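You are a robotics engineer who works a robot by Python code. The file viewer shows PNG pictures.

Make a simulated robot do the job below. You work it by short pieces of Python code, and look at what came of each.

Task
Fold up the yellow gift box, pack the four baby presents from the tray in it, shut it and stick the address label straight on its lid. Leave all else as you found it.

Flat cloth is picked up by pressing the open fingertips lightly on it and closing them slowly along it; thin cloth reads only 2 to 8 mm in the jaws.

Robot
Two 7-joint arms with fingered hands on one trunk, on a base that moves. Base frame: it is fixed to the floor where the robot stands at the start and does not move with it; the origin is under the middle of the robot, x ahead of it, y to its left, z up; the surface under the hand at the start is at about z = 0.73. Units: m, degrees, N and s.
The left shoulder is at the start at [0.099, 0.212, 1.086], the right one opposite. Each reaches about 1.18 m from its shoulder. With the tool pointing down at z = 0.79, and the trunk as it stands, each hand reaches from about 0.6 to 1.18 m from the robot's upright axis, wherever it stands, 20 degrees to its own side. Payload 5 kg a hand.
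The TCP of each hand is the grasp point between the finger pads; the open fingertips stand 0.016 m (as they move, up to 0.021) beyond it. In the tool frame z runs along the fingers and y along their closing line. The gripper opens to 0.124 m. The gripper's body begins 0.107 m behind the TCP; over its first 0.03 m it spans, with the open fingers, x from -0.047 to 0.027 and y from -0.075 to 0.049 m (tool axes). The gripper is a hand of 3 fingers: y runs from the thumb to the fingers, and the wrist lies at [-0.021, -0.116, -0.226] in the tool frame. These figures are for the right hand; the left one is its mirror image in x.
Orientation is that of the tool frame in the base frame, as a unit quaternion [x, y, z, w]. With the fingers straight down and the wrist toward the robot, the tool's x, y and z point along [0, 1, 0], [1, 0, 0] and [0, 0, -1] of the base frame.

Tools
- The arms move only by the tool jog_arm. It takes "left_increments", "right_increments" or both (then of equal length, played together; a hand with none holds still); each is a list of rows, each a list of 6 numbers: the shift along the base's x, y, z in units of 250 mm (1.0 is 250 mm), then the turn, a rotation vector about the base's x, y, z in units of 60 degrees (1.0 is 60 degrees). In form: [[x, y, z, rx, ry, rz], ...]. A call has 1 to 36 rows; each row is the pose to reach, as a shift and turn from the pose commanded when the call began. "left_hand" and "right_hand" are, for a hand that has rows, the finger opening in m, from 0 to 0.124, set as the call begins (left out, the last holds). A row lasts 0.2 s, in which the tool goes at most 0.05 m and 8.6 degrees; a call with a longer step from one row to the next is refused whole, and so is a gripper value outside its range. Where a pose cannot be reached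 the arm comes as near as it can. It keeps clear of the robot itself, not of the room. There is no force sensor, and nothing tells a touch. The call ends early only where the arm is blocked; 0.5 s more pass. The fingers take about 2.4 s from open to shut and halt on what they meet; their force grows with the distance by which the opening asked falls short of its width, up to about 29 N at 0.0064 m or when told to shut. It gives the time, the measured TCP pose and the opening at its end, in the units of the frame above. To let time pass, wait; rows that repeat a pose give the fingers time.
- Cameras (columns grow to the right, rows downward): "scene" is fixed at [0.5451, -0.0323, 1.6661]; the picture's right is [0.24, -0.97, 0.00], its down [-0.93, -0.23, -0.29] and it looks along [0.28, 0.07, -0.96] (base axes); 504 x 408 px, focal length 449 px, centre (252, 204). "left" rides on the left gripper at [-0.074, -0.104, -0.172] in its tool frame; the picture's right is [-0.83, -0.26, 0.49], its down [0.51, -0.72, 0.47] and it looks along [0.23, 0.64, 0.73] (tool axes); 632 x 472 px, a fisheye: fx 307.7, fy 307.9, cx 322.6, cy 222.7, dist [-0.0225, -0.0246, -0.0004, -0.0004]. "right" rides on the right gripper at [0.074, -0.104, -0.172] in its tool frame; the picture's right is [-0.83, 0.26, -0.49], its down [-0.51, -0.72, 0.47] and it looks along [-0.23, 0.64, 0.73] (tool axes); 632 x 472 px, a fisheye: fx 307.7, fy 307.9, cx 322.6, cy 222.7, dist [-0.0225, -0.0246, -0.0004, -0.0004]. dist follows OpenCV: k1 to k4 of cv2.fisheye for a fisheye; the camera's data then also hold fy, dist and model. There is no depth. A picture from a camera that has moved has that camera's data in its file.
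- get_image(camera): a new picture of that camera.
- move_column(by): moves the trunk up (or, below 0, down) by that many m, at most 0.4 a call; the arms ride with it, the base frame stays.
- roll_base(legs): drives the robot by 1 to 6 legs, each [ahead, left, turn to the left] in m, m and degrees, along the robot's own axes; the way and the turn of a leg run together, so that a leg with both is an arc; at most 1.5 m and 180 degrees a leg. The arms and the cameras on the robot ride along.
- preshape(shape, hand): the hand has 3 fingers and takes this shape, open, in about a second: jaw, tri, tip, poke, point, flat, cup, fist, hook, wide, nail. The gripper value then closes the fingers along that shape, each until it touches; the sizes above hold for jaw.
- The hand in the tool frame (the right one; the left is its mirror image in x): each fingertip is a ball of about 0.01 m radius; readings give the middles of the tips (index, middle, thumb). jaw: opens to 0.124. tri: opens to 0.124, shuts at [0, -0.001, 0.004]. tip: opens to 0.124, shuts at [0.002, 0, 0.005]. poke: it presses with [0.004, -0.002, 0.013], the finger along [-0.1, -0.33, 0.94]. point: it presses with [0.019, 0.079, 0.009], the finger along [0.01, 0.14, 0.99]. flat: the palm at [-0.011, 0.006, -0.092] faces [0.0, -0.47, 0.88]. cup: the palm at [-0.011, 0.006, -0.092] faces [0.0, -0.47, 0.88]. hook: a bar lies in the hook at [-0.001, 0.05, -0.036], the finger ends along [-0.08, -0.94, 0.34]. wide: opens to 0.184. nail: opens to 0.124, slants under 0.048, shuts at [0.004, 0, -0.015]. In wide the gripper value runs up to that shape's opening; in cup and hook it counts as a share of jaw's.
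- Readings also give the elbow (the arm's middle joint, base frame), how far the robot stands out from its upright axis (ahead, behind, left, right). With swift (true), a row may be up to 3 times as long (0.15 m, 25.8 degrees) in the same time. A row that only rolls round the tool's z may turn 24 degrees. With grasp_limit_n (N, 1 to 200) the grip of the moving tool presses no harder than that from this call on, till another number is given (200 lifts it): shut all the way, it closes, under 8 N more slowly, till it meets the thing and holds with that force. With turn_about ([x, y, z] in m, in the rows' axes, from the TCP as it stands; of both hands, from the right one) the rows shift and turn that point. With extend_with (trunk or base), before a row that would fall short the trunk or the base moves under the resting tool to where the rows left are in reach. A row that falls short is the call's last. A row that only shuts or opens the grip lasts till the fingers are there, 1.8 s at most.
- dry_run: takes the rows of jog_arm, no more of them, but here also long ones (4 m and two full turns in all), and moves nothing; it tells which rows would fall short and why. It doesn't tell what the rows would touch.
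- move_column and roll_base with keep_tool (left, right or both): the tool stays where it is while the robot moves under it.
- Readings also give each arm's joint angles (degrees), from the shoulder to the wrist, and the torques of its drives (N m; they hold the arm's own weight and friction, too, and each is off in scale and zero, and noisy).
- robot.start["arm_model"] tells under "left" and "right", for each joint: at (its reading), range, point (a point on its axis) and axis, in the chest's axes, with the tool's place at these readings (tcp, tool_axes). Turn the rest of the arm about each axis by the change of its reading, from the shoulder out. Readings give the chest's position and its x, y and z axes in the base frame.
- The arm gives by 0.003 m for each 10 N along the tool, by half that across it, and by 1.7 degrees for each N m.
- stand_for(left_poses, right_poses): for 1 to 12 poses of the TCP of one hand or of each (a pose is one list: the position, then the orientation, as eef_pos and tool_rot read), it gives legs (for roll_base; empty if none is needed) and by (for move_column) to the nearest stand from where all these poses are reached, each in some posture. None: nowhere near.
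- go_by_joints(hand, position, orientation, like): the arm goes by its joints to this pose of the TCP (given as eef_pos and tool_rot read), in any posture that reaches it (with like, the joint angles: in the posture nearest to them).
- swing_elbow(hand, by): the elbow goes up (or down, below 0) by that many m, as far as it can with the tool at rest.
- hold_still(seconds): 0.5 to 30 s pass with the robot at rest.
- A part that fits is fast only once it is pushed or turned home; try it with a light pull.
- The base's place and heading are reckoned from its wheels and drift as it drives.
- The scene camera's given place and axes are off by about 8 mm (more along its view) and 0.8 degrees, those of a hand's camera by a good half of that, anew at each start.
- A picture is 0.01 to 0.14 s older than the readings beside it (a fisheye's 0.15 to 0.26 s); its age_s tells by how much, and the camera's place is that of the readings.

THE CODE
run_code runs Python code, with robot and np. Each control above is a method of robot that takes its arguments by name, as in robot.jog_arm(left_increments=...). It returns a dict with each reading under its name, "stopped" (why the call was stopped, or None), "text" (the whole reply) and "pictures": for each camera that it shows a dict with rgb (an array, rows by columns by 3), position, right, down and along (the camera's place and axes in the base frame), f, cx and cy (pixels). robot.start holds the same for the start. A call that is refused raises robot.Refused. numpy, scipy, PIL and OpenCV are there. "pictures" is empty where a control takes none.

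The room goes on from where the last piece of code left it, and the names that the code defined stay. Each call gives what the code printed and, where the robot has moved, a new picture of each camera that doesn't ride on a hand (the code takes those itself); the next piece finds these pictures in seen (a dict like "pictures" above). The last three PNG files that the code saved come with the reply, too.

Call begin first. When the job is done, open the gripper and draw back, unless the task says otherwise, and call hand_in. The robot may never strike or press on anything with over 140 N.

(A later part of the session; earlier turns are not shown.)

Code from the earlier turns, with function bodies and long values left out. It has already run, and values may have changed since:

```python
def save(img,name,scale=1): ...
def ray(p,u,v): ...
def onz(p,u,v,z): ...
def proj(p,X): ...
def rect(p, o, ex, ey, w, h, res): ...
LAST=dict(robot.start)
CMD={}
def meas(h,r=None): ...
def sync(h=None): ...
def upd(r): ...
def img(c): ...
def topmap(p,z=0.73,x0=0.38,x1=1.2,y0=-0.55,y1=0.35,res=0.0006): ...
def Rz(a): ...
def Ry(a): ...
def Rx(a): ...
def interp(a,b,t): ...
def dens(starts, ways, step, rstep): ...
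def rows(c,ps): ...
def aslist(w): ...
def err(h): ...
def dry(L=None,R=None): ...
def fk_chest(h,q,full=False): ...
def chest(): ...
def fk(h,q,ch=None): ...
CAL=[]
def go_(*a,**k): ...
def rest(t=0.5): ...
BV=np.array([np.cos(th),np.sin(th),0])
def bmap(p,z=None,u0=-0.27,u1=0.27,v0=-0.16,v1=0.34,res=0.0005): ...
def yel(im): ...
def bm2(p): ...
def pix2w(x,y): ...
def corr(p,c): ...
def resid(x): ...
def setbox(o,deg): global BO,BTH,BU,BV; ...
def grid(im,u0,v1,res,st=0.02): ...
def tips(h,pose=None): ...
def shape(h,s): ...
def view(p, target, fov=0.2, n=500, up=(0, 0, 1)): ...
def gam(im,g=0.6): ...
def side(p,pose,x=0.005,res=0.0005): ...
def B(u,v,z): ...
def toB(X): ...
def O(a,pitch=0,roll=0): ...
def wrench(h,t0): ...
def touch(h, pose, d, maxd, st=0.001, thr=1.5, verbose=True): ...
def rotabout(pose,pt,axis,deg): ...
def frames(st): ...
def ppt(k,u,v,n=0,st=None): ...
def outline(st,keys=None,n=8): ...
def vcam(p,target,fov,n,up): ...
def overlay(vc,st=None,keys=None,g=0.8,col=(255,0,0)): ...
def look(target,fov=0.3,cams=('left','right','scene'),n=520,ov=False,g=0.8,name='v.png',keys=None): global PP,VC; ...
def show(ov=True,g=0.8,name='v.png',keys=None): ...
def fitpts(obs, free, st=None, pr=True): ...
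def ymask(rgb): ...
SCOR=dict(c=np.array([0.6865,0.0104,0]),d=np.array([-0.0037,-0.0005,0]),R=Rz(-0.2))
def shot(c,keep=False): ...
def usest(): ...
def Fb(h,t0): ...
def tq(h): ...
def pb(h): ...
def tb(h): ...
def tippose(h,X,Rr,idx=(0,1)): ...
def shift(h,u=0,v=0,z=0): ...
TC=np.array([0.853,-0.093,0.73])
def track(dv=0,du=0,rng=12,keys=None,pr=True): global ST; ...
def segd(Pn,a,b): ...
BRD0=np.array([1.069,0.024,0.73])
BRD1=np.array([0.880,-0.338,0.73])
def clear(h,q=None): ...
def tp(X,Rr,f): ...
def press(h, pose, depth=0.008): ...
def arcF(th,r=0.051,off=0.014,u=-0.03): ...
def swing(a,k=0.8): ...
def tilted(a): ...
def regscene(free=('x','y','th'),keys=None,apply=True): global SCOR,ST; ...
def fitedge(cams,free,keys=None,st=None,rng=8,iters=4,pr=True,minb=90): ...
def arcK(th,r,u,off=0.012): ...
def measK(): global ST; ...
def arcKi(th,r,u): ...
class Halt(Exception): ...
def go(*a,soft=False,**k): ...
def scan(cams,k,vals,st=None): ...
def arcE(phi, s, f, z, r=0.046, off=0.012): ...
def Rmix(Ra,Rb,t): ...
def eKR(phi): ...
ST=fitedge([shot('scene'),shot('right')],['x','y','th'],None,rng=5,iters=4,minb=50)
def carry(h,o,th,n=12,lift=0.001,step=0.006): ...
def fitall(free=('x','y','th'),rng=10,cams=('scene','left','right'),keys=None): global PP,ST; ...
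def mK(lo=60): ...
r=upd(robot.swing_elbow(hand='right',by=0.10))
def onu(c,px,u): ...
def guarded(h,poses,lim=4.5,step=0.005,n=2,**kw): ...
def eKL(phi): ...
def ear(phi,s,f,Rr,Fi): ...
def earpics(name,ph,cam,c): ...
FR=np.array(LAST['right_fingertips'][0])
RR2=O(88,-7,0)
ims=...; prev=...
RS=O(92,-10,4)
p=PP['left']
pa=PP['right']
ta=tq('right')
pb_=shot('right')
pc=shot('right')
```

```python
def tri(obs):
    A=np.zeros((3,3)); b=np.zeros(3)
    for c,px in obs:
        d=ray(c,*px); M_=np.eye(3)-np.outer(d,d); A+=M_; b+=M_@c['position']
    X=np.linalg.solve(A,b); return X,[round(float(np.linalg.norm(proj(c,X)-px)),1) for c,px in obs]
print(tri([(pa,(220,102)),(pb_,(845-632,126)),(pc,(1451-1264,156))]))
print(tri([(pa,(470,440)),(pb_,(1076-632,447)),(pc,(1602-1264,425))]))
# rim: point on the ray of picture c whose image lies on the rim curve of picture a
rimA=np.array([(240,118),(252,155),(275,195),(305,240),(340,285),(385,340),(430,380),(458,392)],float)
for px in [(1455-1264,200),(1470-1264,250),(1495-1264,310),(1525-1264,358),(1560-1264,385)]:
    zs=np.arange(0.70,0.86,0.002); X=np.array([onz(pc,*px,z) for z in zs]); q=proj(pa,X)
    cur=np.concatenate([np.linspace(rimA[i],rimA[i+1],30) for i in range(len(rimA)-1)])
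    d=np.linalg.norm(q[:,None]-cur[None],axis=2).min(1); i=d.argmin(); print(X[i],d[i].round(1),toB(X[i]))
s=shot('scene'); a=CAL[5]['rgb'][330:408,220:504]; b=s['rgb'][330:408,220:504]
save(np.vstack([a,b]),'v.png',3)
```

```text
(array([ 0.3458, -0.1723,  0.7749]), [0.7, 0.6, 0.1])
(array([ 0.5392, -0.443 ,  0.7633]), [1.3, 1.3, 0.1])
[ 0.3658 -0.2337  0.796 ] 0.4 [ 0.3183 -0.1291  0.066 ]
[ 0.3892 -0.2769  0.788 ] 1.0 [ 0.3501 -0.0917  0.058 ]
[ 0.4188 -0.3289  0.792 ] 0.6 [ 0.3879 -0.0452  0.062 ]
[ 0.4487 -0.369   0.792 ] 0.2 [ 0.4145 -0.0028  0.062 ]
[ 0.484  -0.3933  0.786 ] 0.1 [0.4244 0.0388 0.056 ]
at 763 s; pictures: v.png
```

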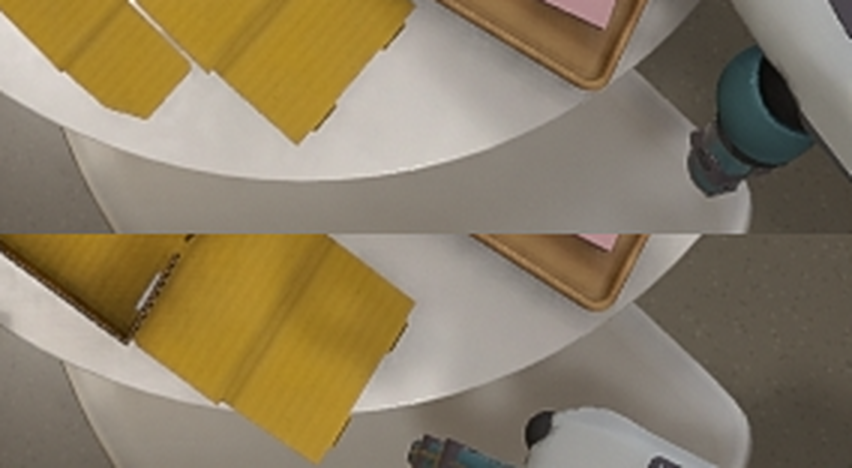

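```python
RIM=np.array([(0.37,-0.08,0.55),(0.346,-0.172,0.765),(0.366,-0.234,0.785),(0.389,-0.277,0.785),(0.419,-0.329,0.785),(0.449,-0.369,0.785),(0.484,-0.393,0.78),(0.539,-0.443,0.755)])
def clear(h,q=None):
    f=fk(h,q if q is not None else LAST[h+'_joint angles']); J=f[2]; s=1 if h=='right' else -1
    T_=lambda x,y,z: f[0]+f[1]@np.array([s*x,y,z])
    Pn=np.r_[np.linspace(J[1],J[3],6),np.linspace(J[3],J[5],7)[1:-1],[J[5]],np.linspace(J[5],T_(0,0.03,-0.11),5)[1:],[T_(0.074,-0.104,-0.172)]]
    rad=np.r_[[0.08]*5,0.095,[0.085]*4,0.06,0.06,0.045,0.035,0.03,0.025,0.025]
    o={}
    rr=np.hypot(Pn[:,0]-TC[0],Pn[:,1]-TC[1])-0.382; dz=np.abs(Pn[:,2]-0.715)-0.015
    o['table']=(np.hypot(np.maximum(rr,0),np.maximum(dz,0))-rad).min()
    P2=np.r_[Pn,[T_(0.005,-0.04,-0.06),T_(0.005,-0.035,-0.10),T_(0,0,-0.02)]]; r2=np.r_[rad,0.025,0.027,0.025]
    o['chair']=min((segd(P2,a,b)-r2-0.01).min() for a,b in zip(RIM[:-1],RIM[1:]))
    o['wall']=min((((np.array([0.4259,0.7863,0])-Pn)@np.array([0.163,0.987,0]))-rad).min(),(segd(Pn,(0.33,0.74,0.95),(0.15,0.77,0.95))-rad).min())
    up=np.array([0.886*0.12,-0.463*0.12,0.30])
    o['board']=min((segd(P2,BRD0+up*t,BRD1+up*t)-r2).min() for t in np.linspace(0,1,6))
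    o['disp']=min((segd(Pn,(0.97,y,0.79),(1.06,y-0.05,0.79))-rad-0.04).min() for y in [0.13,0.17])
    k=min(o,key=o.get); return k,round(float(o[k]),3)
go(L=shift('left',z=0.017),step=0.005,quiet=True)
go(lh=0.02,hold=4,quiet=True)
go(L=[shift('left',z=0.085,v=-0.008),(B(-0.16,-0.06,0.20),O(-25,0,0))],step=0.02)
go(R=(B(0.17,-0.06,0.22),O(60,0,0)),step=0.02)
shape('right','jaw'); shape('left','point')
r=upd(robot.roll_base(legs=[[0.07,0,0],[0,0,-5]])); sync(); print(LAST['robot x, y, heading'],r['stopped'],pb('left'),pb('right'),tb('left'),tb('right'))
```

```text
l pos [0.6025 0.1865 0.9312] err [-0.6 -0.8  1.2] [ 0.  -0.1  0.2] gap 0.0216 q [ 81  52 -57 120  67 -66   9] elb [0.26 0.62 1.07]
NOTE ['right hand out of reach, approached as far as the arm can: row 11 (row 11: joint 4 at its end (1 is at the shoulder); short by 0.009 m and 1.0 degrees)']
STOPPED None
right err [ 1.2882 -8.0843 -0.9   ] [-0.5747  0.6563  1.5471]
r pos [ 0.4851 -0.1285  0.9491] err [0. 0. 0.] [0. 0. 0.] gap 0.1189 q [ 95  76 -77 144  59 -59  38] elb [ 0.24 -0.63  1.19]
Traceback (most recent call last):
  File "code81", line 21, in <module>
    go(R=(B(0.17,-0.06,0.22),O(60,0,0)),step=0.02)
    ~~^^^^^^^^^^^^^^^^^^^^^^^^^^^^^^^^^^^^^^^^^^^^
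  File "code48", line 6, in go
    if not ok and not soft: raise Halt('move stopped')
                            ^^^^^^^^^^^^^^^^^^^^^^^^^^
Halt: move stopped
at 773 s; pictures: scene
```

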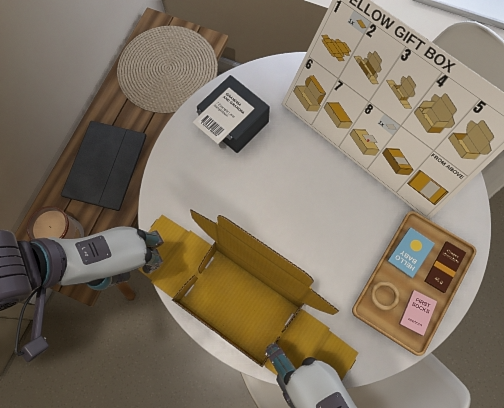

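```python
shape('right','jaw'); go(rh=0.02,hold=5,quiet=True)
go(L=(B(-0.25,-0.02,0.18),O(-50,0,0)))
r=upd(robot.roll_base(legs=[[0.07,0,-5]],keep_tool='left')); sync(); print(LAST['robot x, y, heading'],r['stopped'],pb('left'),pb('right'),clear('left'),clear('right'))
r=upd(robot.move_column(by=-0.06)); sync(); print(r['stopped'],pb('left'),pb('right'),clear('left'),clear('right'))
shape('left','point'); FI=np.array(LAST['left_fingertips'][0])
ST.update(eKL=92,eKR=93,eFL=92,eFR=93,F=90,K=86,lid=-2)
rest()
pl,pr_,ps=shot('left'),shot('right'),shot('scene')
for c in (pl,pr_,ps): fitedge([c],['x','y','th'],['SL','SR','IL','IR','F'],rng=8,iters=6,minb=50)
look(B(0.0,0.0,0.03),[0.45,0.45,0.6],ov=True)
```

```text
l pos [0.6725 0.2566 0.9112] err [-0.4 -0.1  1.2] [-0.2 -0.4 -0.1] gap 0.0216 q [ 84  50 -56  99  92 -69 -37] elb [0.28 0.61 1.07]
[0.0441, 0.0246, 0.0] None [-250.4  -19.1  181.1] [194.6  12.1 218.9] ('wall', 0.059) ('chair', 0.225)
None [-250.6  -19.7  120.9] [198.    3.1 132.7] ('wall', 0.023) ('chair', 0.165)
{'x': 0.6044, 'y': 0.0143, 'th': -21.8277} n 132 mad 0.27
{'x': 0.6037, 'y': 0.0146, 'th': -21.9913} n 130 mad 0.39
{'x': 0.6029, 'y': 0.0156, 'th': -21.8923} n 123 mad 0.11
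at 784 s; pictures: scene, v.png
```

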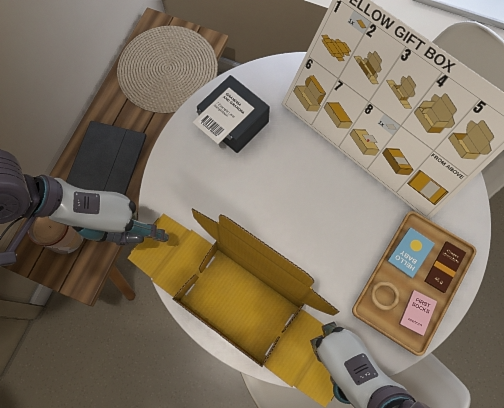

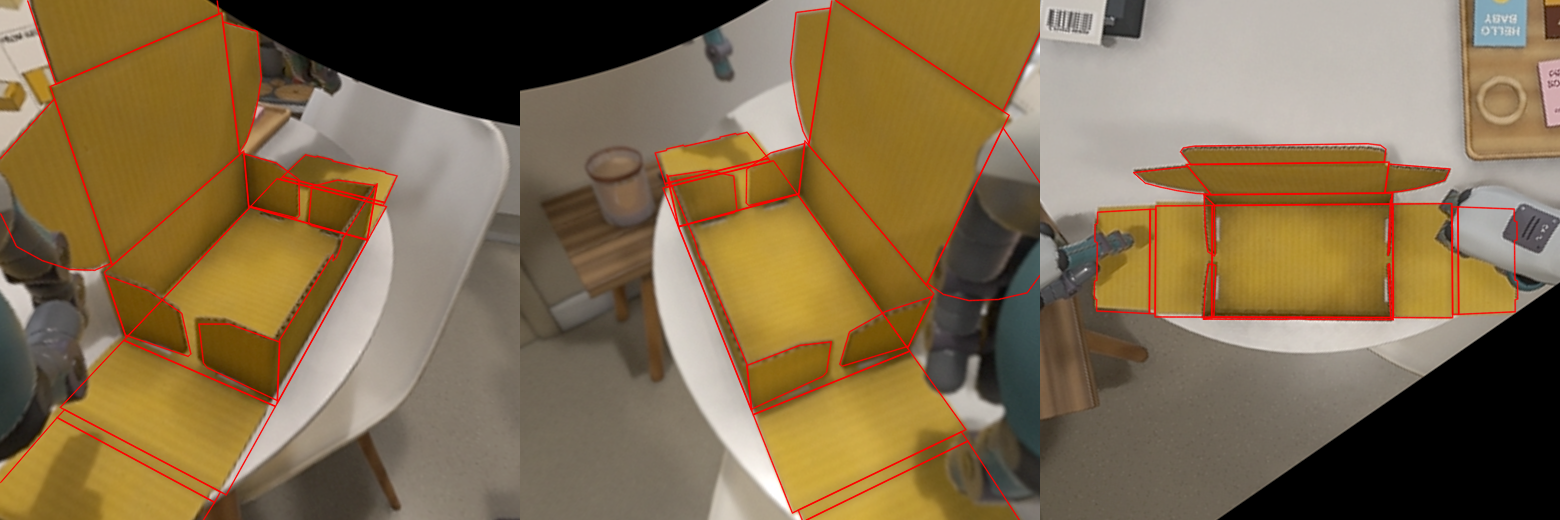

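```python
SCOR['d']=SCOR['d']+np.array([0.001,-0.001,0]); ST.update(x=0.604,y=0.0145,th=-21.9); usest()
print(LAST['left_elbow'])
r=upd(robot.swing_elbow(hand='left',by=-0.10)); print(LAST['left_elbow'],clear('left'),LAST['left_joint angles'])
go(R=(B(0.10,-0.01,0.14),O(60,0,0)),quiet=True); p1=shot('right')
go(R=(B(0.045,-0.016,0.11),O(5,0,0))); p2=shot('right')
save(np.hstack([p1['rgb'],p2['rgb']]),'v.png',1.3)
```

```text
[0.3081, 0.6248, 0.9667]
[0.3057, 0.5582, 0.8719] ('wall', 0.103) [56.8, 43.7, -15.5, 114.8, 77.9, -89.3, -33.0]
r pos [ 0.5741 -0.0215  0.8412] err [ 1.7 -0.2  1.2] [-0.2 -0.1 -0. ] gap 0.0188 q [  92   36  -79  139   32 -115  103] elb [ 0.49 -0.44  0.98]
at 790 s; pictures: scene, v.png
```

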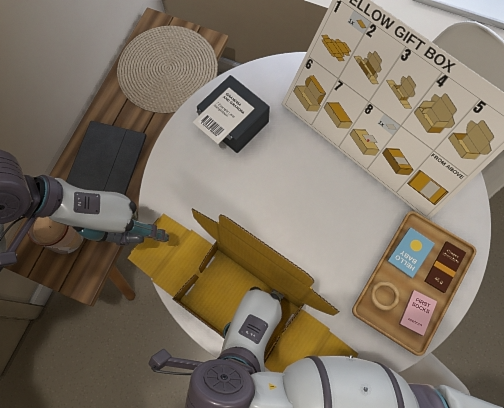

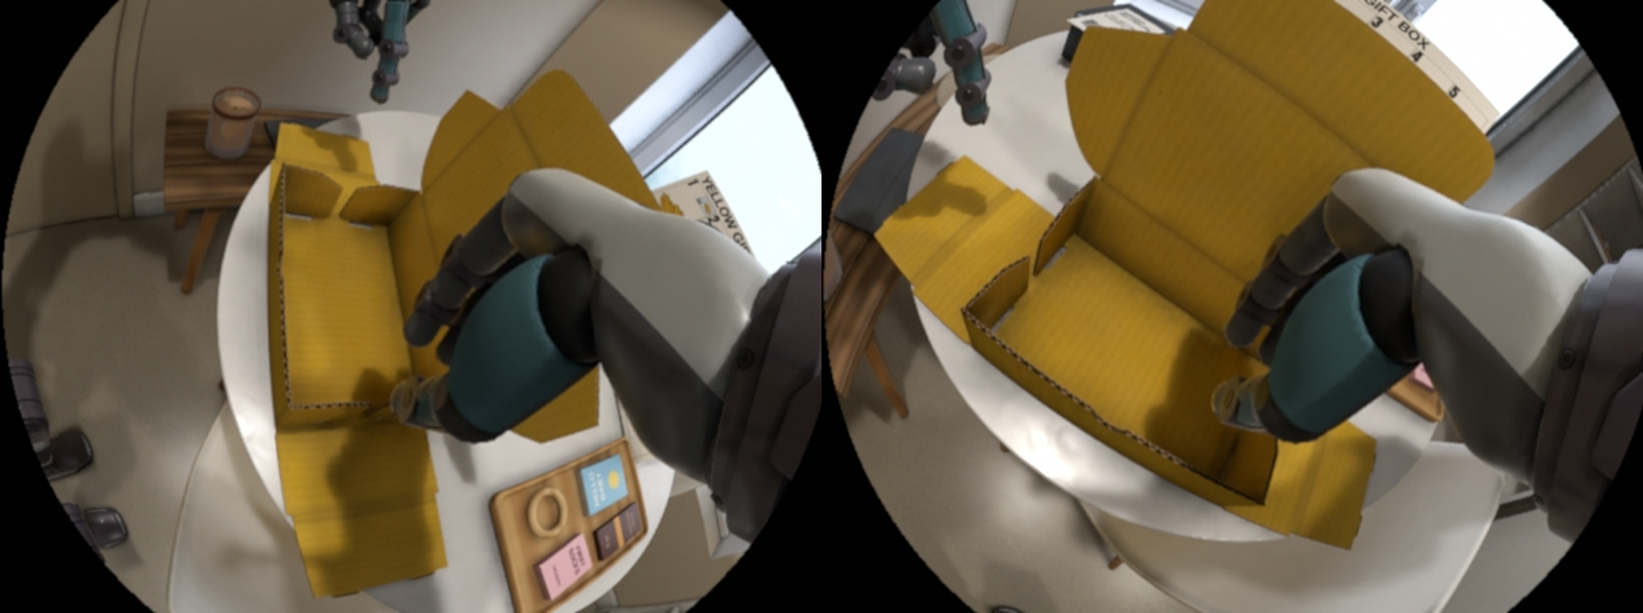

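```python
go(R=[(B(0.045,-0.007,0.06),O(4,0,0)),(B(0.045,-0.007,0.028),O(4,0,0))],step=0.01,quiet=True)
go(rh=0.043,hold=6,quiet=True)
tr=press('right',(B(0.045,-0.007,0.0195),O(4,0,0)),0.013); print(clear('right'))
RL=O(-78,-24,0)
W=[tp(B(-0.27,-0.04,0.08),RL,FI),tp(B(-0.285,-0.047,0.0),RL,FI),tp(B(-0.27,-0.047,-0.033),RL,FI),tp(B(-0.24,-0.046,-0.033),RL,FI)]
print(dry(L=W))
go(L=W[:2],step=0.02); print(clear('left'))
go(L=W[2:],step=0.008); print(clear('left'),tb('left')[0])
look(B(-0.19,-0.02,0.02),[0.3,0.3,0.4],ov=True)
```

```text
press right [ 3.8  0.7 26.1] lag [ 2.1 -0.2 12.2] tips [[34.4, 25.2, 14.2], [56.4, 26.2, 13.2], [47.9, -37.3, 16.1]]
('chair', 0.087)
every row is in reach
left fingertips at the last pose, as now bent (base frame): [[0.652, 0.256, 0.694], [0.703, 0.355, 0.722], [0.656, 0.305, 0.707]]
l pos [0.6986 0.3634 0.6947] err [ 0.6 -0.6 -1.9] [-0.3 -0.4  0.2] gap 0.0001 q [ 56  40 -15  75 104 -99 -92] elb [0.31 0.54 0.86]
('table', 0.115)
l pos [0.6832 0.3228 0.6623] err [ 1.1  0.9 -1.3] [ 0.  -0.3  0.2] gap 0.0001 q [ 52  38 -15  78 102 -96 -91] elb [0.29 0.52 0.83]
('table', 0.068) [-242.6  -45.3  -36.9]
at 803 s; pictures: scene, v.png
```

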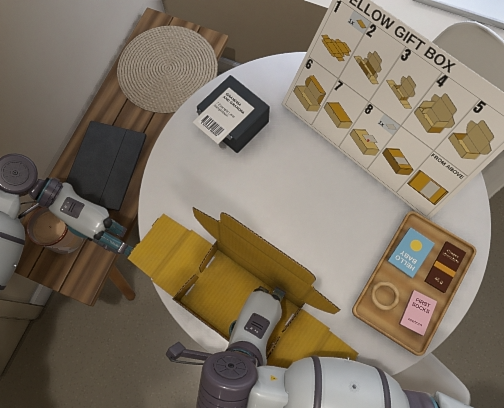

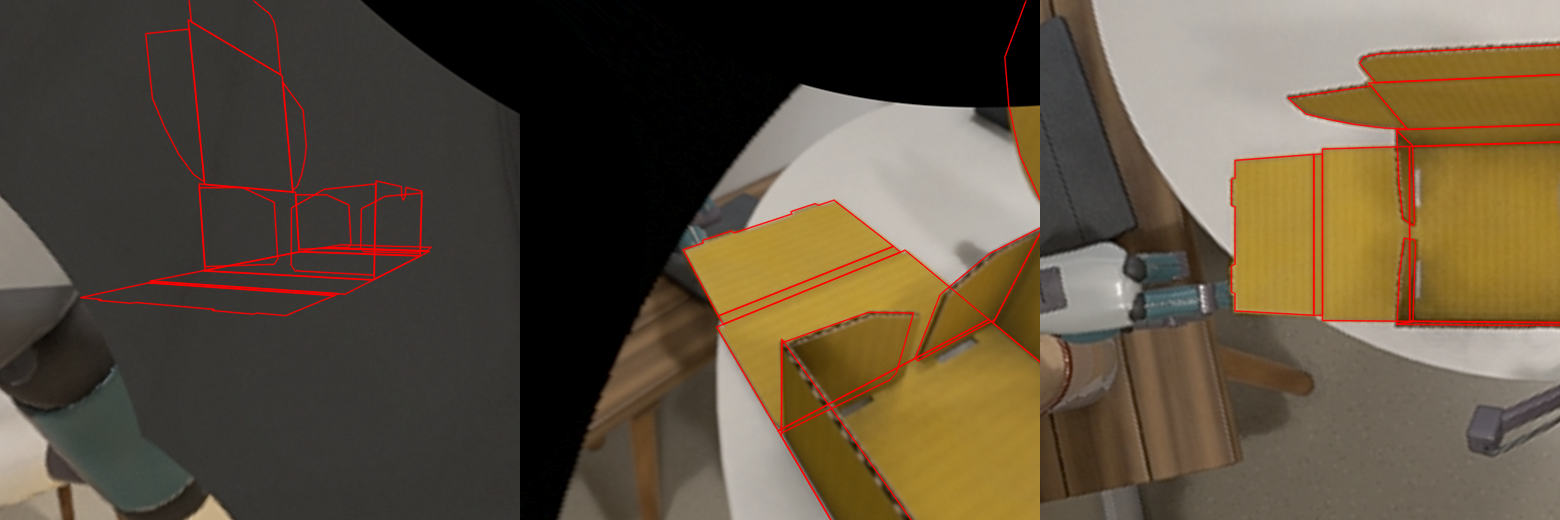

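```python
def arcS(th,s,r,v,off=0.013):
    t=np.radians(th); return B(s*(0.108+r*np.cos(t)+off*np.sin(t)),v,0.001+r*np.sin(t)-off*np.cos(t))
def sidepics(s,cam,st,c=None,fov=0.25,n=390):
    n_='L' if s<0 else 'R'; c=B(s*0.13,0,0.06) if c is None else c; keys=['S'+n_,'T'+n_,'I'+n_]
    return [overlay(vcam(shot('scene'),c,fov,n,BV),st,keys),overlay(vcam(shot(cam),c,fov,n,(0,0,1)),st,keys)]
P1=[(-8,0.131,-0.046),(0,0.126,-0.045),(8,0.121,-0.043),(16,0.117,-0.04),(24,0.114,-0.036),(32,0.113,-0.033)]
ok=guarded('left',[tp(arcS(a,-1,r,v),RL,FI) for a,r,v in P1])
ims=sidepics(-1,'right',dict(ST,SL=38))
if ok:
    ok=guarded('left',[tp(arcS(a,-1,0.113,-0.03),RL,FI) for a in np.linspace(32,70,7)[1:]])
    ims+=sidepics(-1,'right',dict(ST,SL=70))
save(np.hstack(ims),'v.png'); print(clear('left'),Fb('right',tr))
```

```text
ok max err 2.0
ok max err 1.8
('wall', 0.145) [-1.  -1.3 23.8]
at 814 s; pictures: scene, v.png
```

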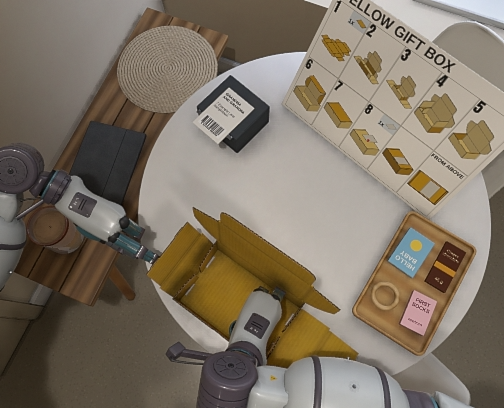

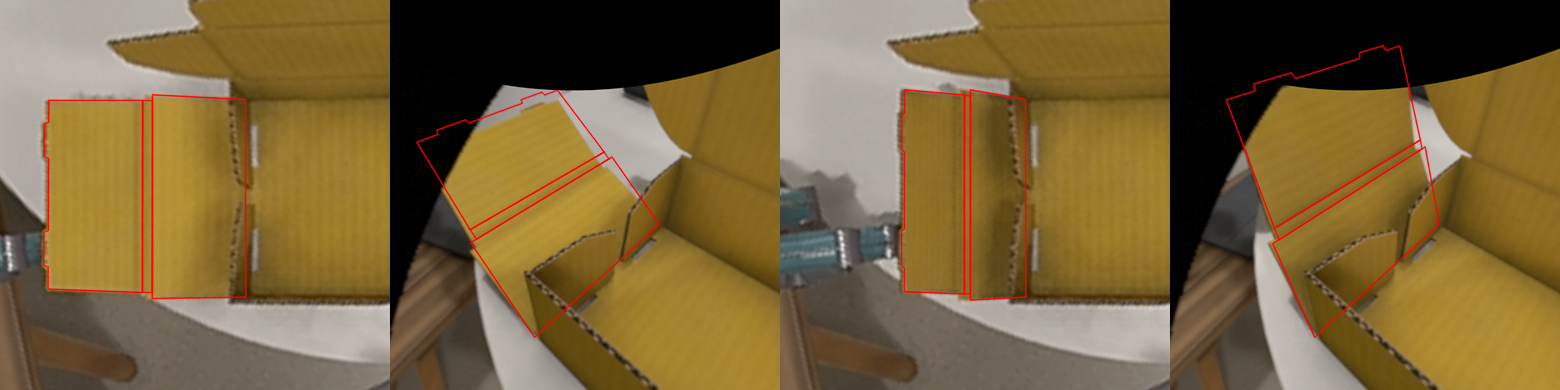

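```python
def rollpt(psi,s,v,d=0.04,off=0.014,S=90):
    t=np.radians(S-90); p=np.radians(psi)
    dr=lambda x: np.array([-np.sin(x),np.cos(x)])
    h2=np.array([0.108,0.001])+0.069*dr(t)+0.007*dr(t+p/2)
    X=h2+d*dr(t+p)+off*np.array([np.cos(t+p),np.sin(t+p)])
    return B(s*X[0],v,X[1])
def rollst(n,psi,S=90): return dict(ST,**{'S'+n:S,'T'+n:psi/2,'I'+n:psi/2})
ok=guarded('left',[tp(arcS(a,-1,0.114,-0.025),RL,FI) for a in np.linspace(70,92,5)[1:]])
ims=sidepics(-1,'right',rollst('L',5,88),B(-0.11,0,0.07),0.22)
if ok:
    ok=guarded('left',[tp(rollpt(a,-1,-0.02),RL,FI) for a in np.linspace(5,45,7)[1:]])
    ims+=sidepics(-1,'right',rollst('L',45),B(-0.11,0,0.07),0.22)
save(np.hstack(ims),'v.png'); print(clear('left'),Fb('right',tr))
```

```text
ok max err 2.6
ok max err 2.7
('table', 0.168) [-0.4 -3.1 26.8]
at 821 s; pictures: scene, v.png
```

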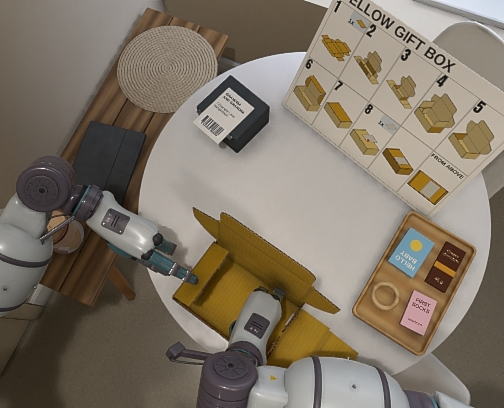

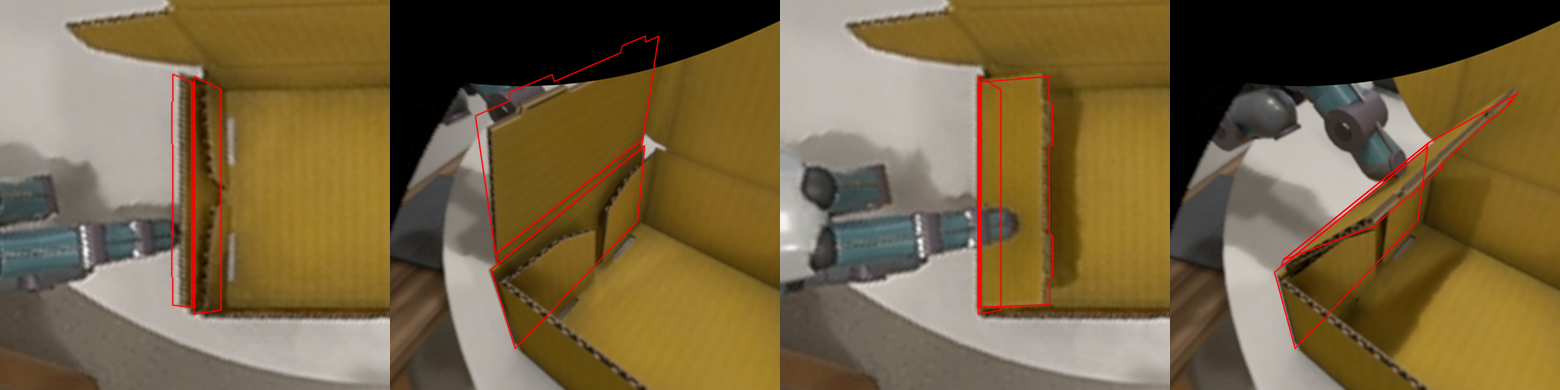

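```python
RL2=O(-80,-16,0)
ok=guarded('left',[tp(rollpt(a,-1,-0.012,0.043),Rmix(RL,RL2,(a-45)/40),FI) for a in np.linspace(45,100,10)[1:]])
ims=sidepics(-1,'right',rollst('L',100),B(-0.09,0,0.06),0.22)
if ok:
    go(L=[tp(rollpt(a,-1,-0.012,0.043,S=S),RL2,FI) for a,S in [(85,90),(70,88),(60,80),(50,70),(40,60),(30,50)]],step=0.008,quiet=True)
    go(L=shift('left',u=-0.03),step=0.01,quiet=True)
    ims+=sidepics(-1,'right',rollst('L',45,60),B(-0.12,0,0.06),0.25)
save(np.hstack(ims),'v.png'); print(clear('left'),Fb('right',tr))
```

```text
ok max err 2.2
('wall', 0.125) [-2.2 -1.3 22.6]
at 831 s; pictures: scene, v.png
```

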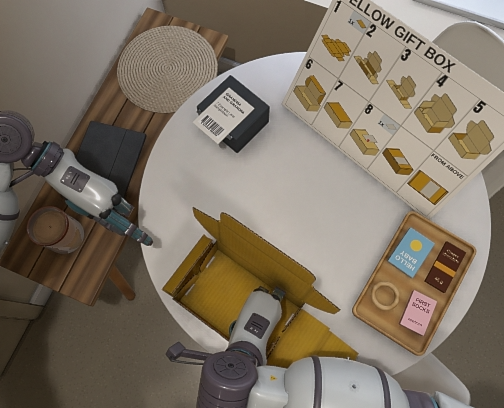

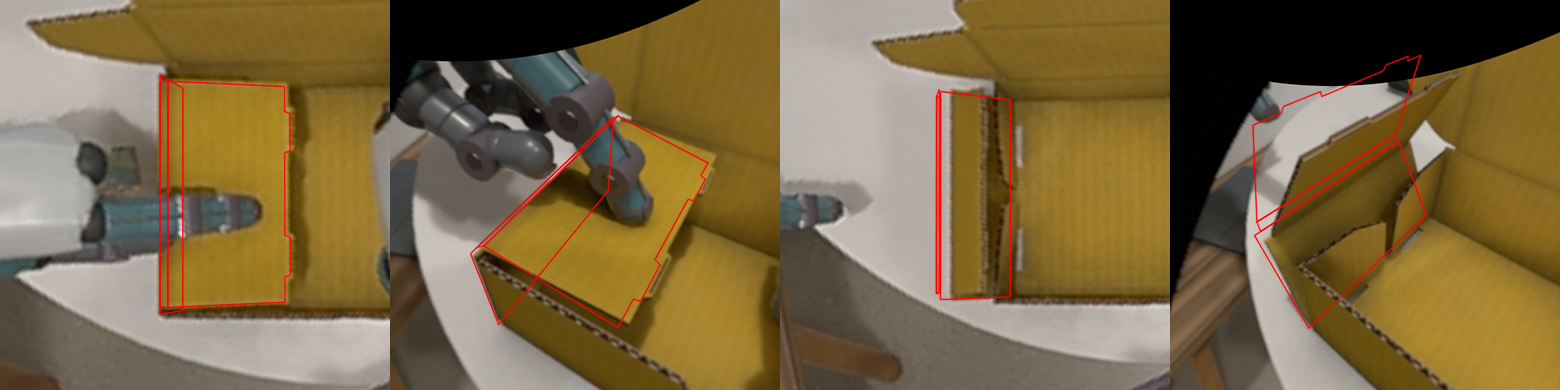

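```python
go(L=(B(-0.25,-0.005,0.13),O(-87,-25,0)),quiet=True)
shape('left','jaw'); go(lh=0.048,hold=6,grasp_limit_n=16); print(LAST['left_fingertips'])
def jawpose(Pf,Pt,s,v,yaw=87):
    # Pf,Pt: (a,z) of the finger and thumb tips; returns pose and opening
    Pf=np.array(Pf);Pt=np.array(Pt); D=np.linalg.norm(Pf-Pt); p=-np.degrees(np.arctan2(Pf[1]-Pt[1],Pt[0]-Pf[0]))
    Rr=O(s*yaw,p,0); m=(Pf+Pt)/2
    return (B(s*m[0],v,m[1])-Rr.apply([0,0,0.0045]),Rr),D-0.0205
def az(X): b=toB(X); return np.array([abs(b[0]),b[2]])
def rf(psi,S=90,d=0.04,off=0.013): return az(rollpt(psi,1,0,d,off,S))
dT=np.array([0.119,0.050])-rf(90); print(dT,np.linalg.norm(dT))
W=[jawpose(rf(p,S),rf(p,S)+dT,-1,-0.005)[0] for S,p in [(52,45),(62,52),(70,56),(78,58),(85,60),(90,63),(90,70),(90,77),(90,84),(90,90)]]
print(dry(L=W))
go(L=W[0],step=0.015); print(tb('left'))
ims=sidepics(-1,'right',rollst('L',55,66),B(-0.12,0,0.06),0.25)
ok=guarded('left',W[1:]); print(tb('left'))
ims+=sidepics(-1,'right',rollst('L',90),B(-0.09,0,0.06),0.22)
save(np.hstack(ims),'v.png')
```

```text
l pos [0.6934 0.2483 0.8589] err [ 0.8 -0.  -1.1] [-0.1  0.   0.3] gap 0.0482 q [  66   40  -21   90  112 -100  -73] elb [0.37 0.53 0.89]
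[[-0.0095, 0.0328, 0.0049], [0.0154, 0.0343, 0.0048], [0.0, -0.0351, 0.004]]
[ 0.0559 -0.0379] 0.06760589896359179
every row is in reach
left fingertips at the last pose, as now bent (base frame): [[0.616, 0.077, 0.816], [0.639, 0.069, 0.817], [0.643, 0.128, 0.779]]
l pos [0.6707 0.1929 0.8171] err [ 0.3 -0.6 -1.1] [-0.2  0.2  0.2] gap 0.0482 q [ 60  36 -21  90 115 -96 -76] elb [0.34 0.5  0.85]
[[-160.1  -12.4  101.6]
 [-160.3   12.5  102.5]
 [-217.1   -6.2   64. ]]
ok max err 1.6
[[ -64.   -11.9   87.8]
 [ -63.5   12.6   87.4]
 [-120.5   -5.8   49.3]]
at 846 s; pictures: scene, v.png
```

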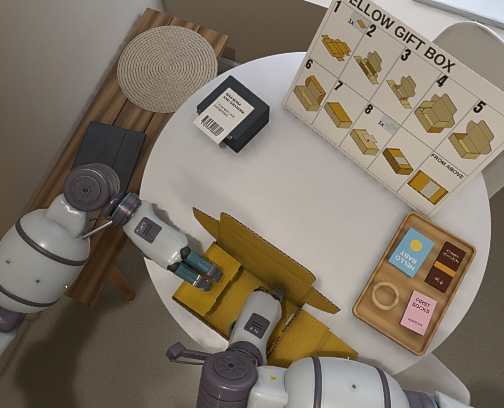

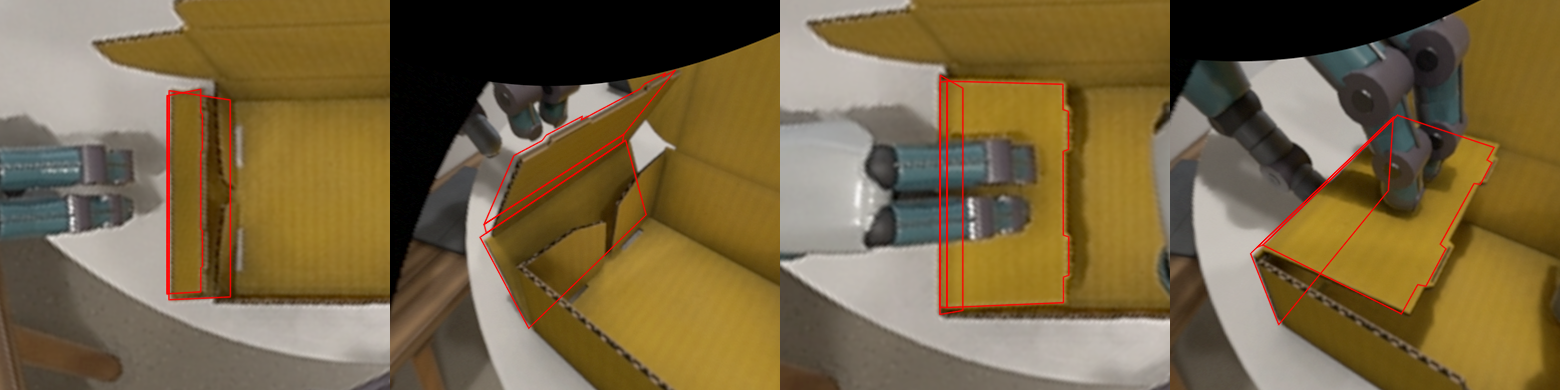

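```python
def rollstep(h,s,psi,zt,off,v,d=0.04,at=0.1185,hold=1):
    pose,g=jawpose(rf(psi,90,d,off),(at,zt),s,v); k='L' if h=='left' else 'R'
    kw={k:pose}; gk='lh' if h=='left' else 'rh'
    if abs(g-GAP[h])>=0.003: kw[gk]=max(g,0); GAP[h]=g
    go(step=0.003,rstep=2.5,quiet=True,hold=hold,**kw)
    t=tb(h); print(psi,'g %.4f read %.4f'%(GAP[h],LAST[h+'_finger_gap']),'err',err(h)[0].round(1),'f',t[:2,[0,2]].ravel(),'t',t[2,[0,2]],'want',(rf(psi,90,d,off)*1000).round(1))
    return np.linalg.norm(err(h)[0])<6
GAP={'left':0.048,'right':0.043}
ims=[]
for seq in [[(103,0.049,0.014),(116,0.047,0.0135),(128,0.045,0.013)],[(139,0.043,0.012),(150,0.041,0.0115)]]:
    for psi,zt,off in seq:
        if not rollstep('left',-1,psi,zt,off,-0.005): raise Halt()
    ims+=sidepics(-1,'right',rollst('L',psi),B(-0.09,0,0.04),0.2)
save(np.hstack(ims),'v.png')
```

```text
103 g 0.0449 read 0.0414 err [-0.5  1.7 -0.1] f [-64.4  76.7 -62.8  78. ] t [-118.1   51.3] want [60.4 79. ]
116 g 0.0416 read 0.0415 err [ 1.  -1.2  0. ] f [-60.5  67.4 -57.8  68.9] t [-118.2   47.7] want [60.2 68.3]
128 g 0.0375 read 0.0383 err [0.7 1.5 0.9] f [-65.1  59.5 -63.6  60.6] t [-118.5   48.2] want [62.2 58.7]
139 g 0.0323 read 0.0352 err [1.2 1.5 0.5] f [-68.8  51.2 -67.1  51.5] t [-119.6   45.5] want [66.1 50.1]
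150 g 0.0268 read 0.0282 err [ 1.   1.  -0.6] f [-74.8  43.  -73.4  42.6] t [-118.    41.7] want [71.3 42.9]
at 852 s; pictures: scene, v.png
```

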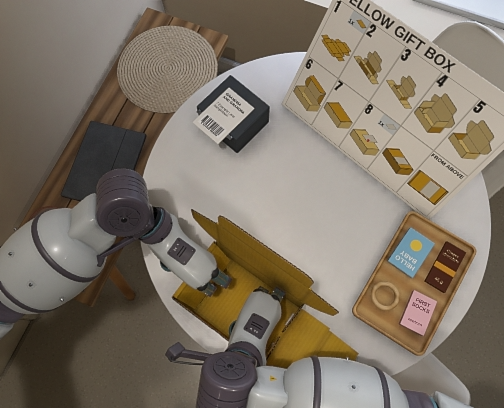

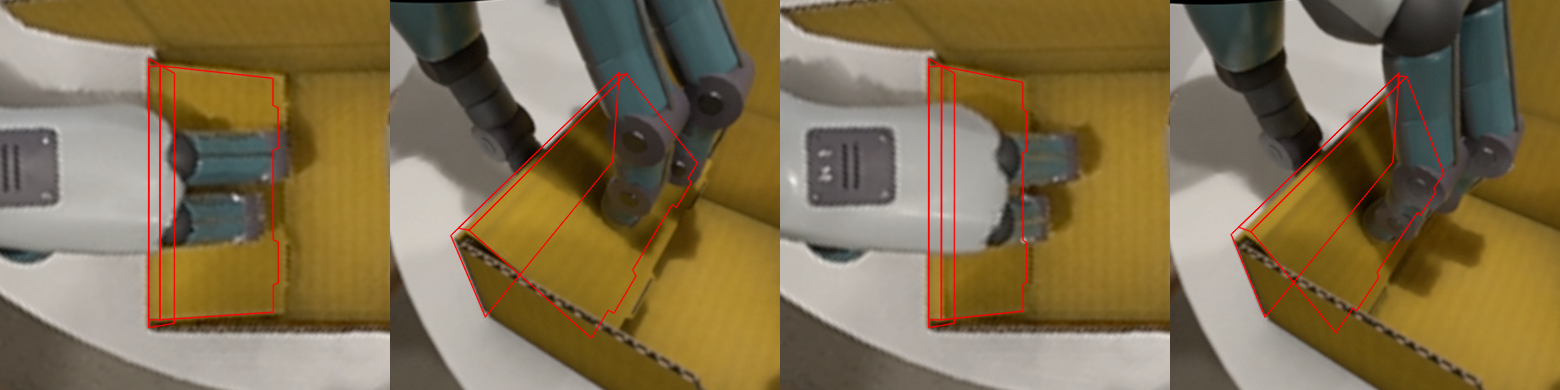

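```python
ims=[]
for seq in [[(160,0.039,0.011),(169,0.036,0.0108)],[(177,0.033,0.0105),(183,0.031,0.0105)]]:
    for psi,zt,off in seq:
        if not rollstep('left',-1,psi,zt,off,-0.005,d=0.042,hold=2): raise Halt()
    ims.append(gam(view(shot('right'),B(-0.1,0,0.02),0.17,700),0.7))
save(np.hstack(ims),'v.png')
```

```text
160 g 0.0217 read 0.0243 err [1.3 0.8 0.7] f [-79.9  38.1 -79.   36.5] t [-116.7   40.9] want [76.4 35.5]
169 g 0.0159 read 0.0216 err [ 0.3 -1.4  4.4] f [-80.8  37.2 -79.6  36.1] t [-117.2   41.7] want [82.4 31.5]
177 g 0.0100 read 0.0217 err [-1.4 -3.   6.7] f [-81.7  36.6 -80.3  35.4] t [-117.1   41.2] want [88.3 28.8]
Traceback (most recent call last):
  File "code90", line 5, in <module>
    if not rollstep('left',-1,psi,zt,off,-0.005,d=0.042,hold=2): raise Halt()
                                                                 ^^^^^^^^^^^^
Halt
at 856 s; pictures: scene
```

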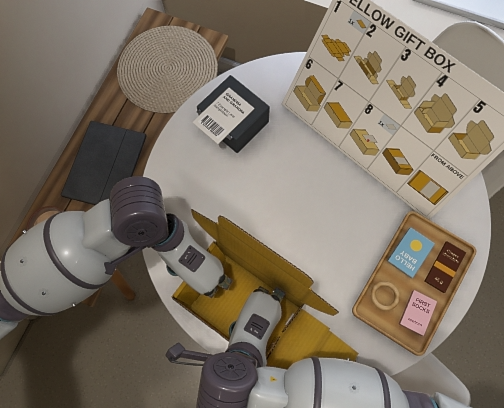

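```python
e=err('left')[0]/1000
go(L=(CMD['left'][0]+e*1.1,CMD['left'][1]),step=0.003); print(tb('left'))
p=shot('right'); q=shot('left')
a=vcam(p,B(-0.095,0,0.02),0.15,800,(0,0,1))
save(np.hstack([gam(a['rgb'],0.6),gam(view(q,B(-0.1,0,0.03),0.2,800),0.6)]),'v.png')
```

```text
l pos [0.6359 0.107  0.7733] err [-0.3 -1.4  0.5] [-0.6 -0.1 -0.3] gap 0.0207 q [ 69  34 -42 110  78 -95 -53] elb [0.4  0.48 0.87]
[[ -79.9  -12.5   37.7]
 [ -78.7   12.4   36.5]
 [-115.4   -5.6   42.5]]
at 857 s; pictures: scene, v.png
```

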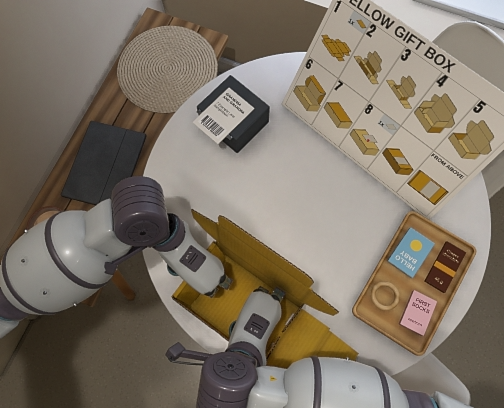

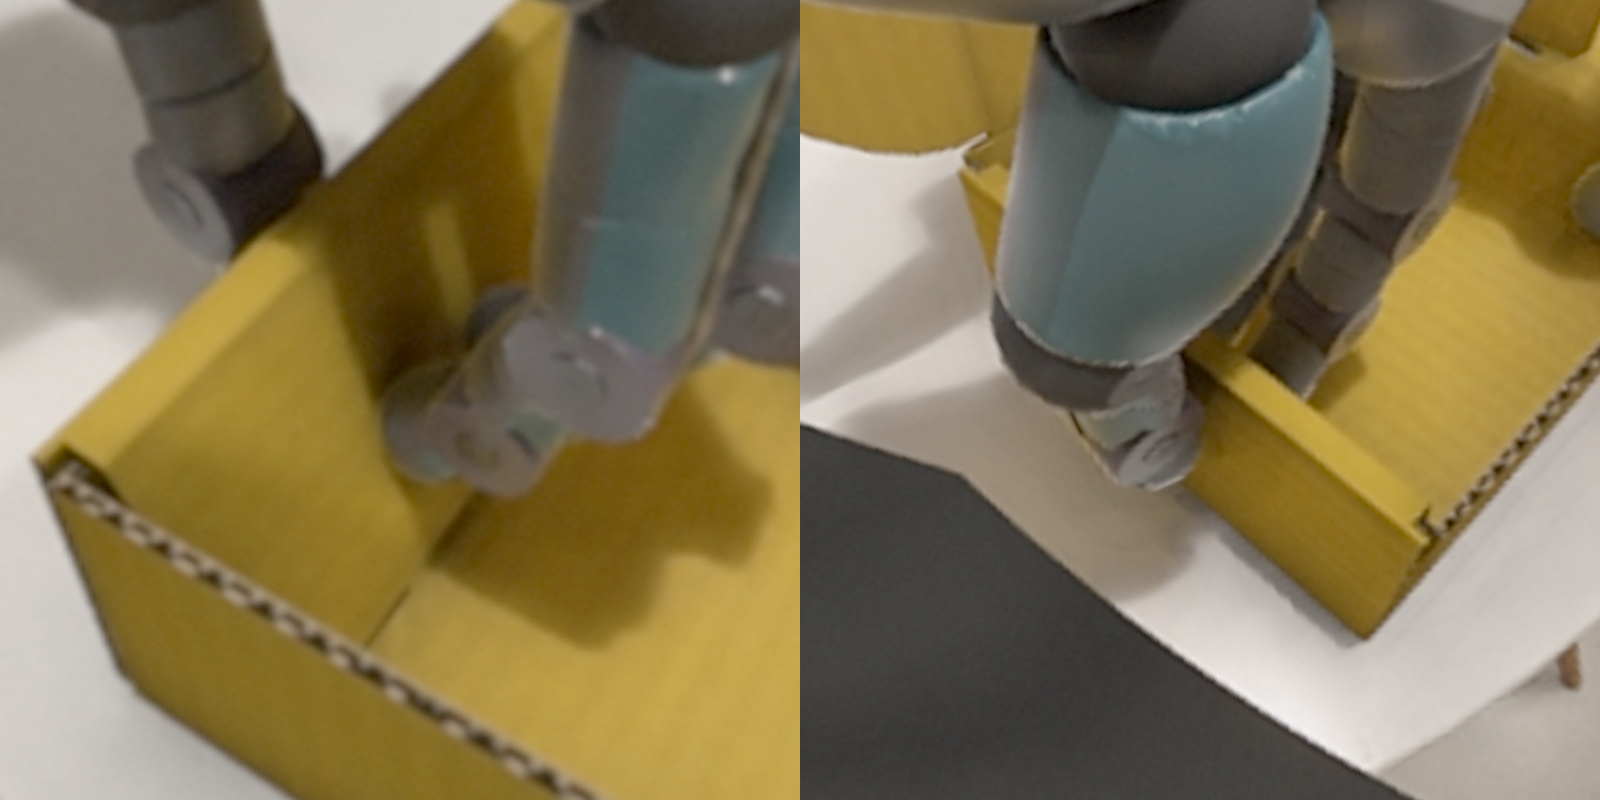

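```python
go(L=shift('left',u=-0.0035,z=0.001),step=0.002); print(tb('left'))
go(lh=0.007,grasp_limit_n=28,hold=4); print(tb('left'))
p=shot('right'); q=shot('left')
save(np.hstack([gam(view(p,B(-0.095,0,0.02),0.15,600),0.6),gam(view(q,B(-0.1,0,0.03),0.2,600),0.6)]),'v.png')
```

```text
l pos [0.636  0.1087 0.7732] err [-1.5 -2.9 -0.6] [-0.6 -0.1 -0.3] gap 0.0206 q [ 69  34 -42 110  78 -95 -54] elb [0.39 0.49 0.86]
[[ -81.5  -13.1   37.6]
 [ -80.4   11.8   36.4]
 [-117.    -6.2   42.4]]
l pos [0.6381 0.1106 0.7739] err [ 0.6 -1.   0.1] [-0.7  0.1 -0.3] gap 0.0197 q [ 68  34 -42 110  78 -95 -54] elb [0.4  0.49 0.87]
[[ -84.3  -11.    37.8]
 [ -83.6   11.5   37.8]
 [-118.    -5.1   44.3]]
at 859 s; pictures: scene, v.png
```

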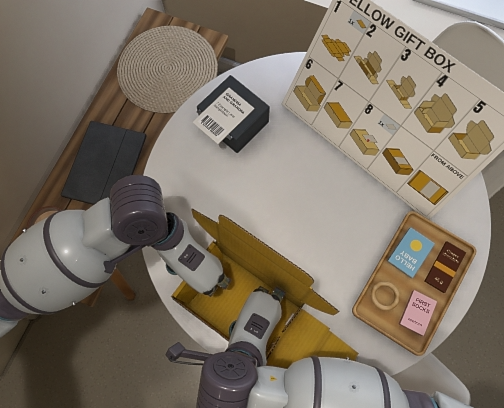

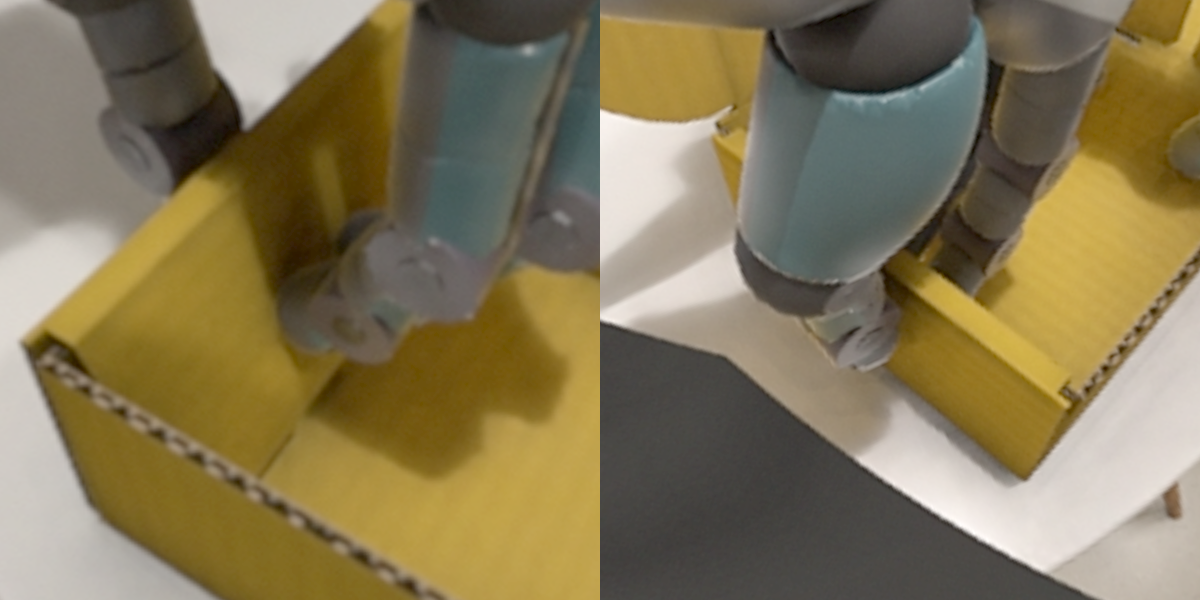

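```python
go(lh=0.04,hold=4,quiet=True); 
ims=[gam(view(shot('right'),B(-0.095,0,0.025),0.16,520),0.6)]
pose,g=jawpose((0.0635,0.0215),(0.1235,0.024),-1,-0.003); print(g)
go(L=pose,step=0.003,rstep=2); print(tb('left'))
pose,g=jawpose((0.076,0.0205),(0.1190,0.024),-1,-0.003)
go(L=pose,lh=g,step=0.002,hold=2); print(tb('left'))
ims.append(gam(view(shot('right'),B(-0.095,0,0.025),0.16,520),0.6))
pose,g=jawpose((0.0885,0.0215),(0.1190,0.025),-1,-0.003)
go(L=pose,lh=0.004,step=0.0015,hold=4); print(tb('left'))
ims.append(gam(view(shot('right'),B(-0.095,0,0.025),0.16,520),0.6))
save(np.hstack(ims),'v.png')
```

```text
0.039552060747321566
l pos [0.6352 0.1017 0.7578] err [-0.8 -0.5  0.6] [-0.1 -0.1  0. ] gap 0.0398 q [ 66  34 -40 108  80 -92 -56] elb [0.38 0.48 0.86]
[[ -62.6  -10.3   21.4]
 [ -64.9   13.4   21.6]
 [-123.2   -5.3   26.1]]
l pos [0.638  0.1062 0.7549] err [ 0.5  0.5 -1.8] [-0.1 -0.3  0. ] gap 0.0228 q [ 67  34 -41 109  79 -93 -56] elb [0.38 0.48 0.86]
[[ -78.1  -10.9   19.1]
 [ -78.9   12.8   19.1]
 [-118.4   -3.2   24.2]]
l pos [0.6401 0.1105 0.7561] err [ 0.4 -0.9 -1.6] [-0.4  0.1 -0.1] gap 0.0088 q [ 67  34 -42 109  78 -94 -55] elb [0.39 0.49 0.86]
[[ -93.1   -9.7   20.9]
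 [ -92.7   14.2   20.1]
 [-116.7   -3.2   26.3]]
at 869 s; pictures: scene, v.png
```

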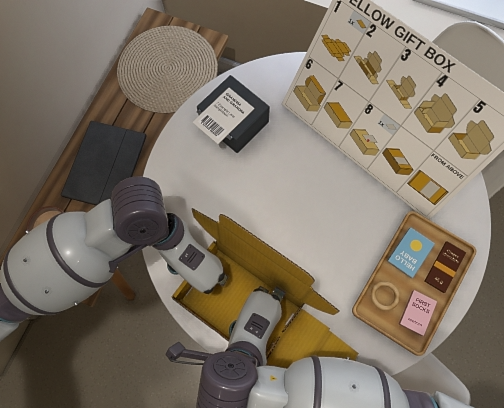

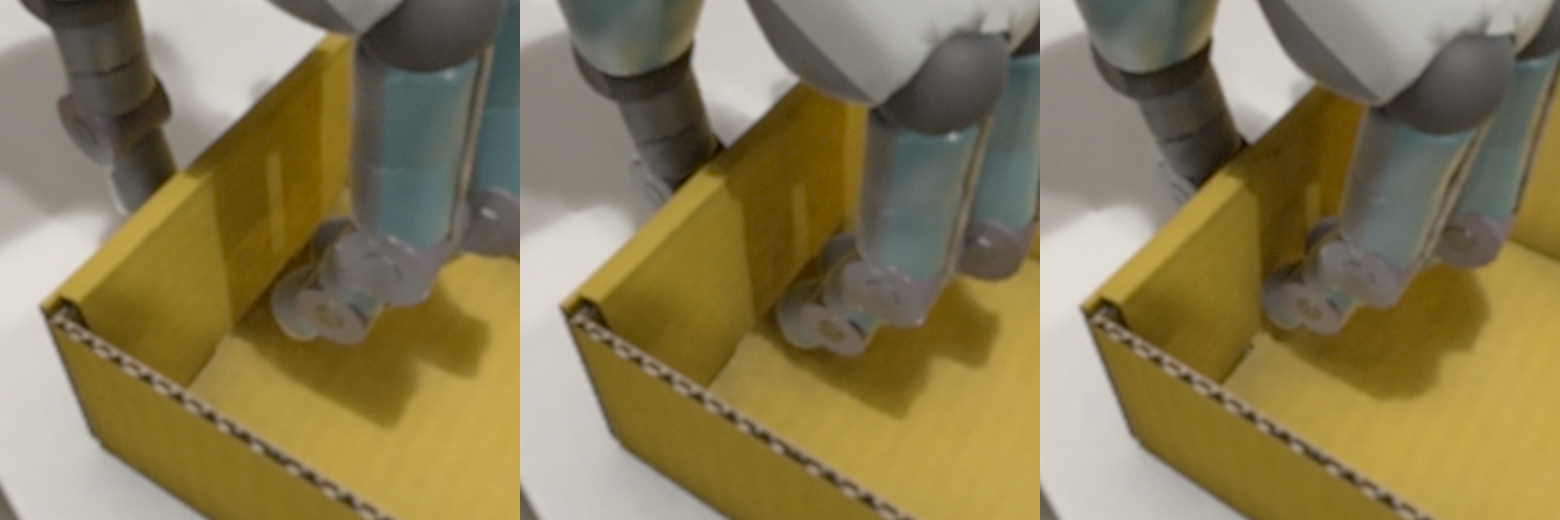

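```python
go(lh=0.04,hold=5,quiet=True,grasp_limit_n=200)
ims=[gam(view(shot('right'),B(-0.095,0,0.025),0.16,520),0.6)]
go(L=shift('left',z=0.09),step=0.012,quiet=True)
go(L=(B(-0.2,-0.02,0.14),O(-60,5,0)),quiet=True); rest(1)
ST.update(SL=90,TL=90,IL=90,eKL=90,eFL=90)
ims.append(overlay(vcam(shot('right'),B(-0.095,0,0.025),0.16,520,(0,0,1)),ST,['SL','TL','IL'],g=0.6))
ims.append(gam(view(shot('scene'),B(-0.08,0,0.025),0.2,520,BV),0.7))
save(np.hstack(ims),'v.png')
```

```text
at 877 s; pictures: scene, v.png
```

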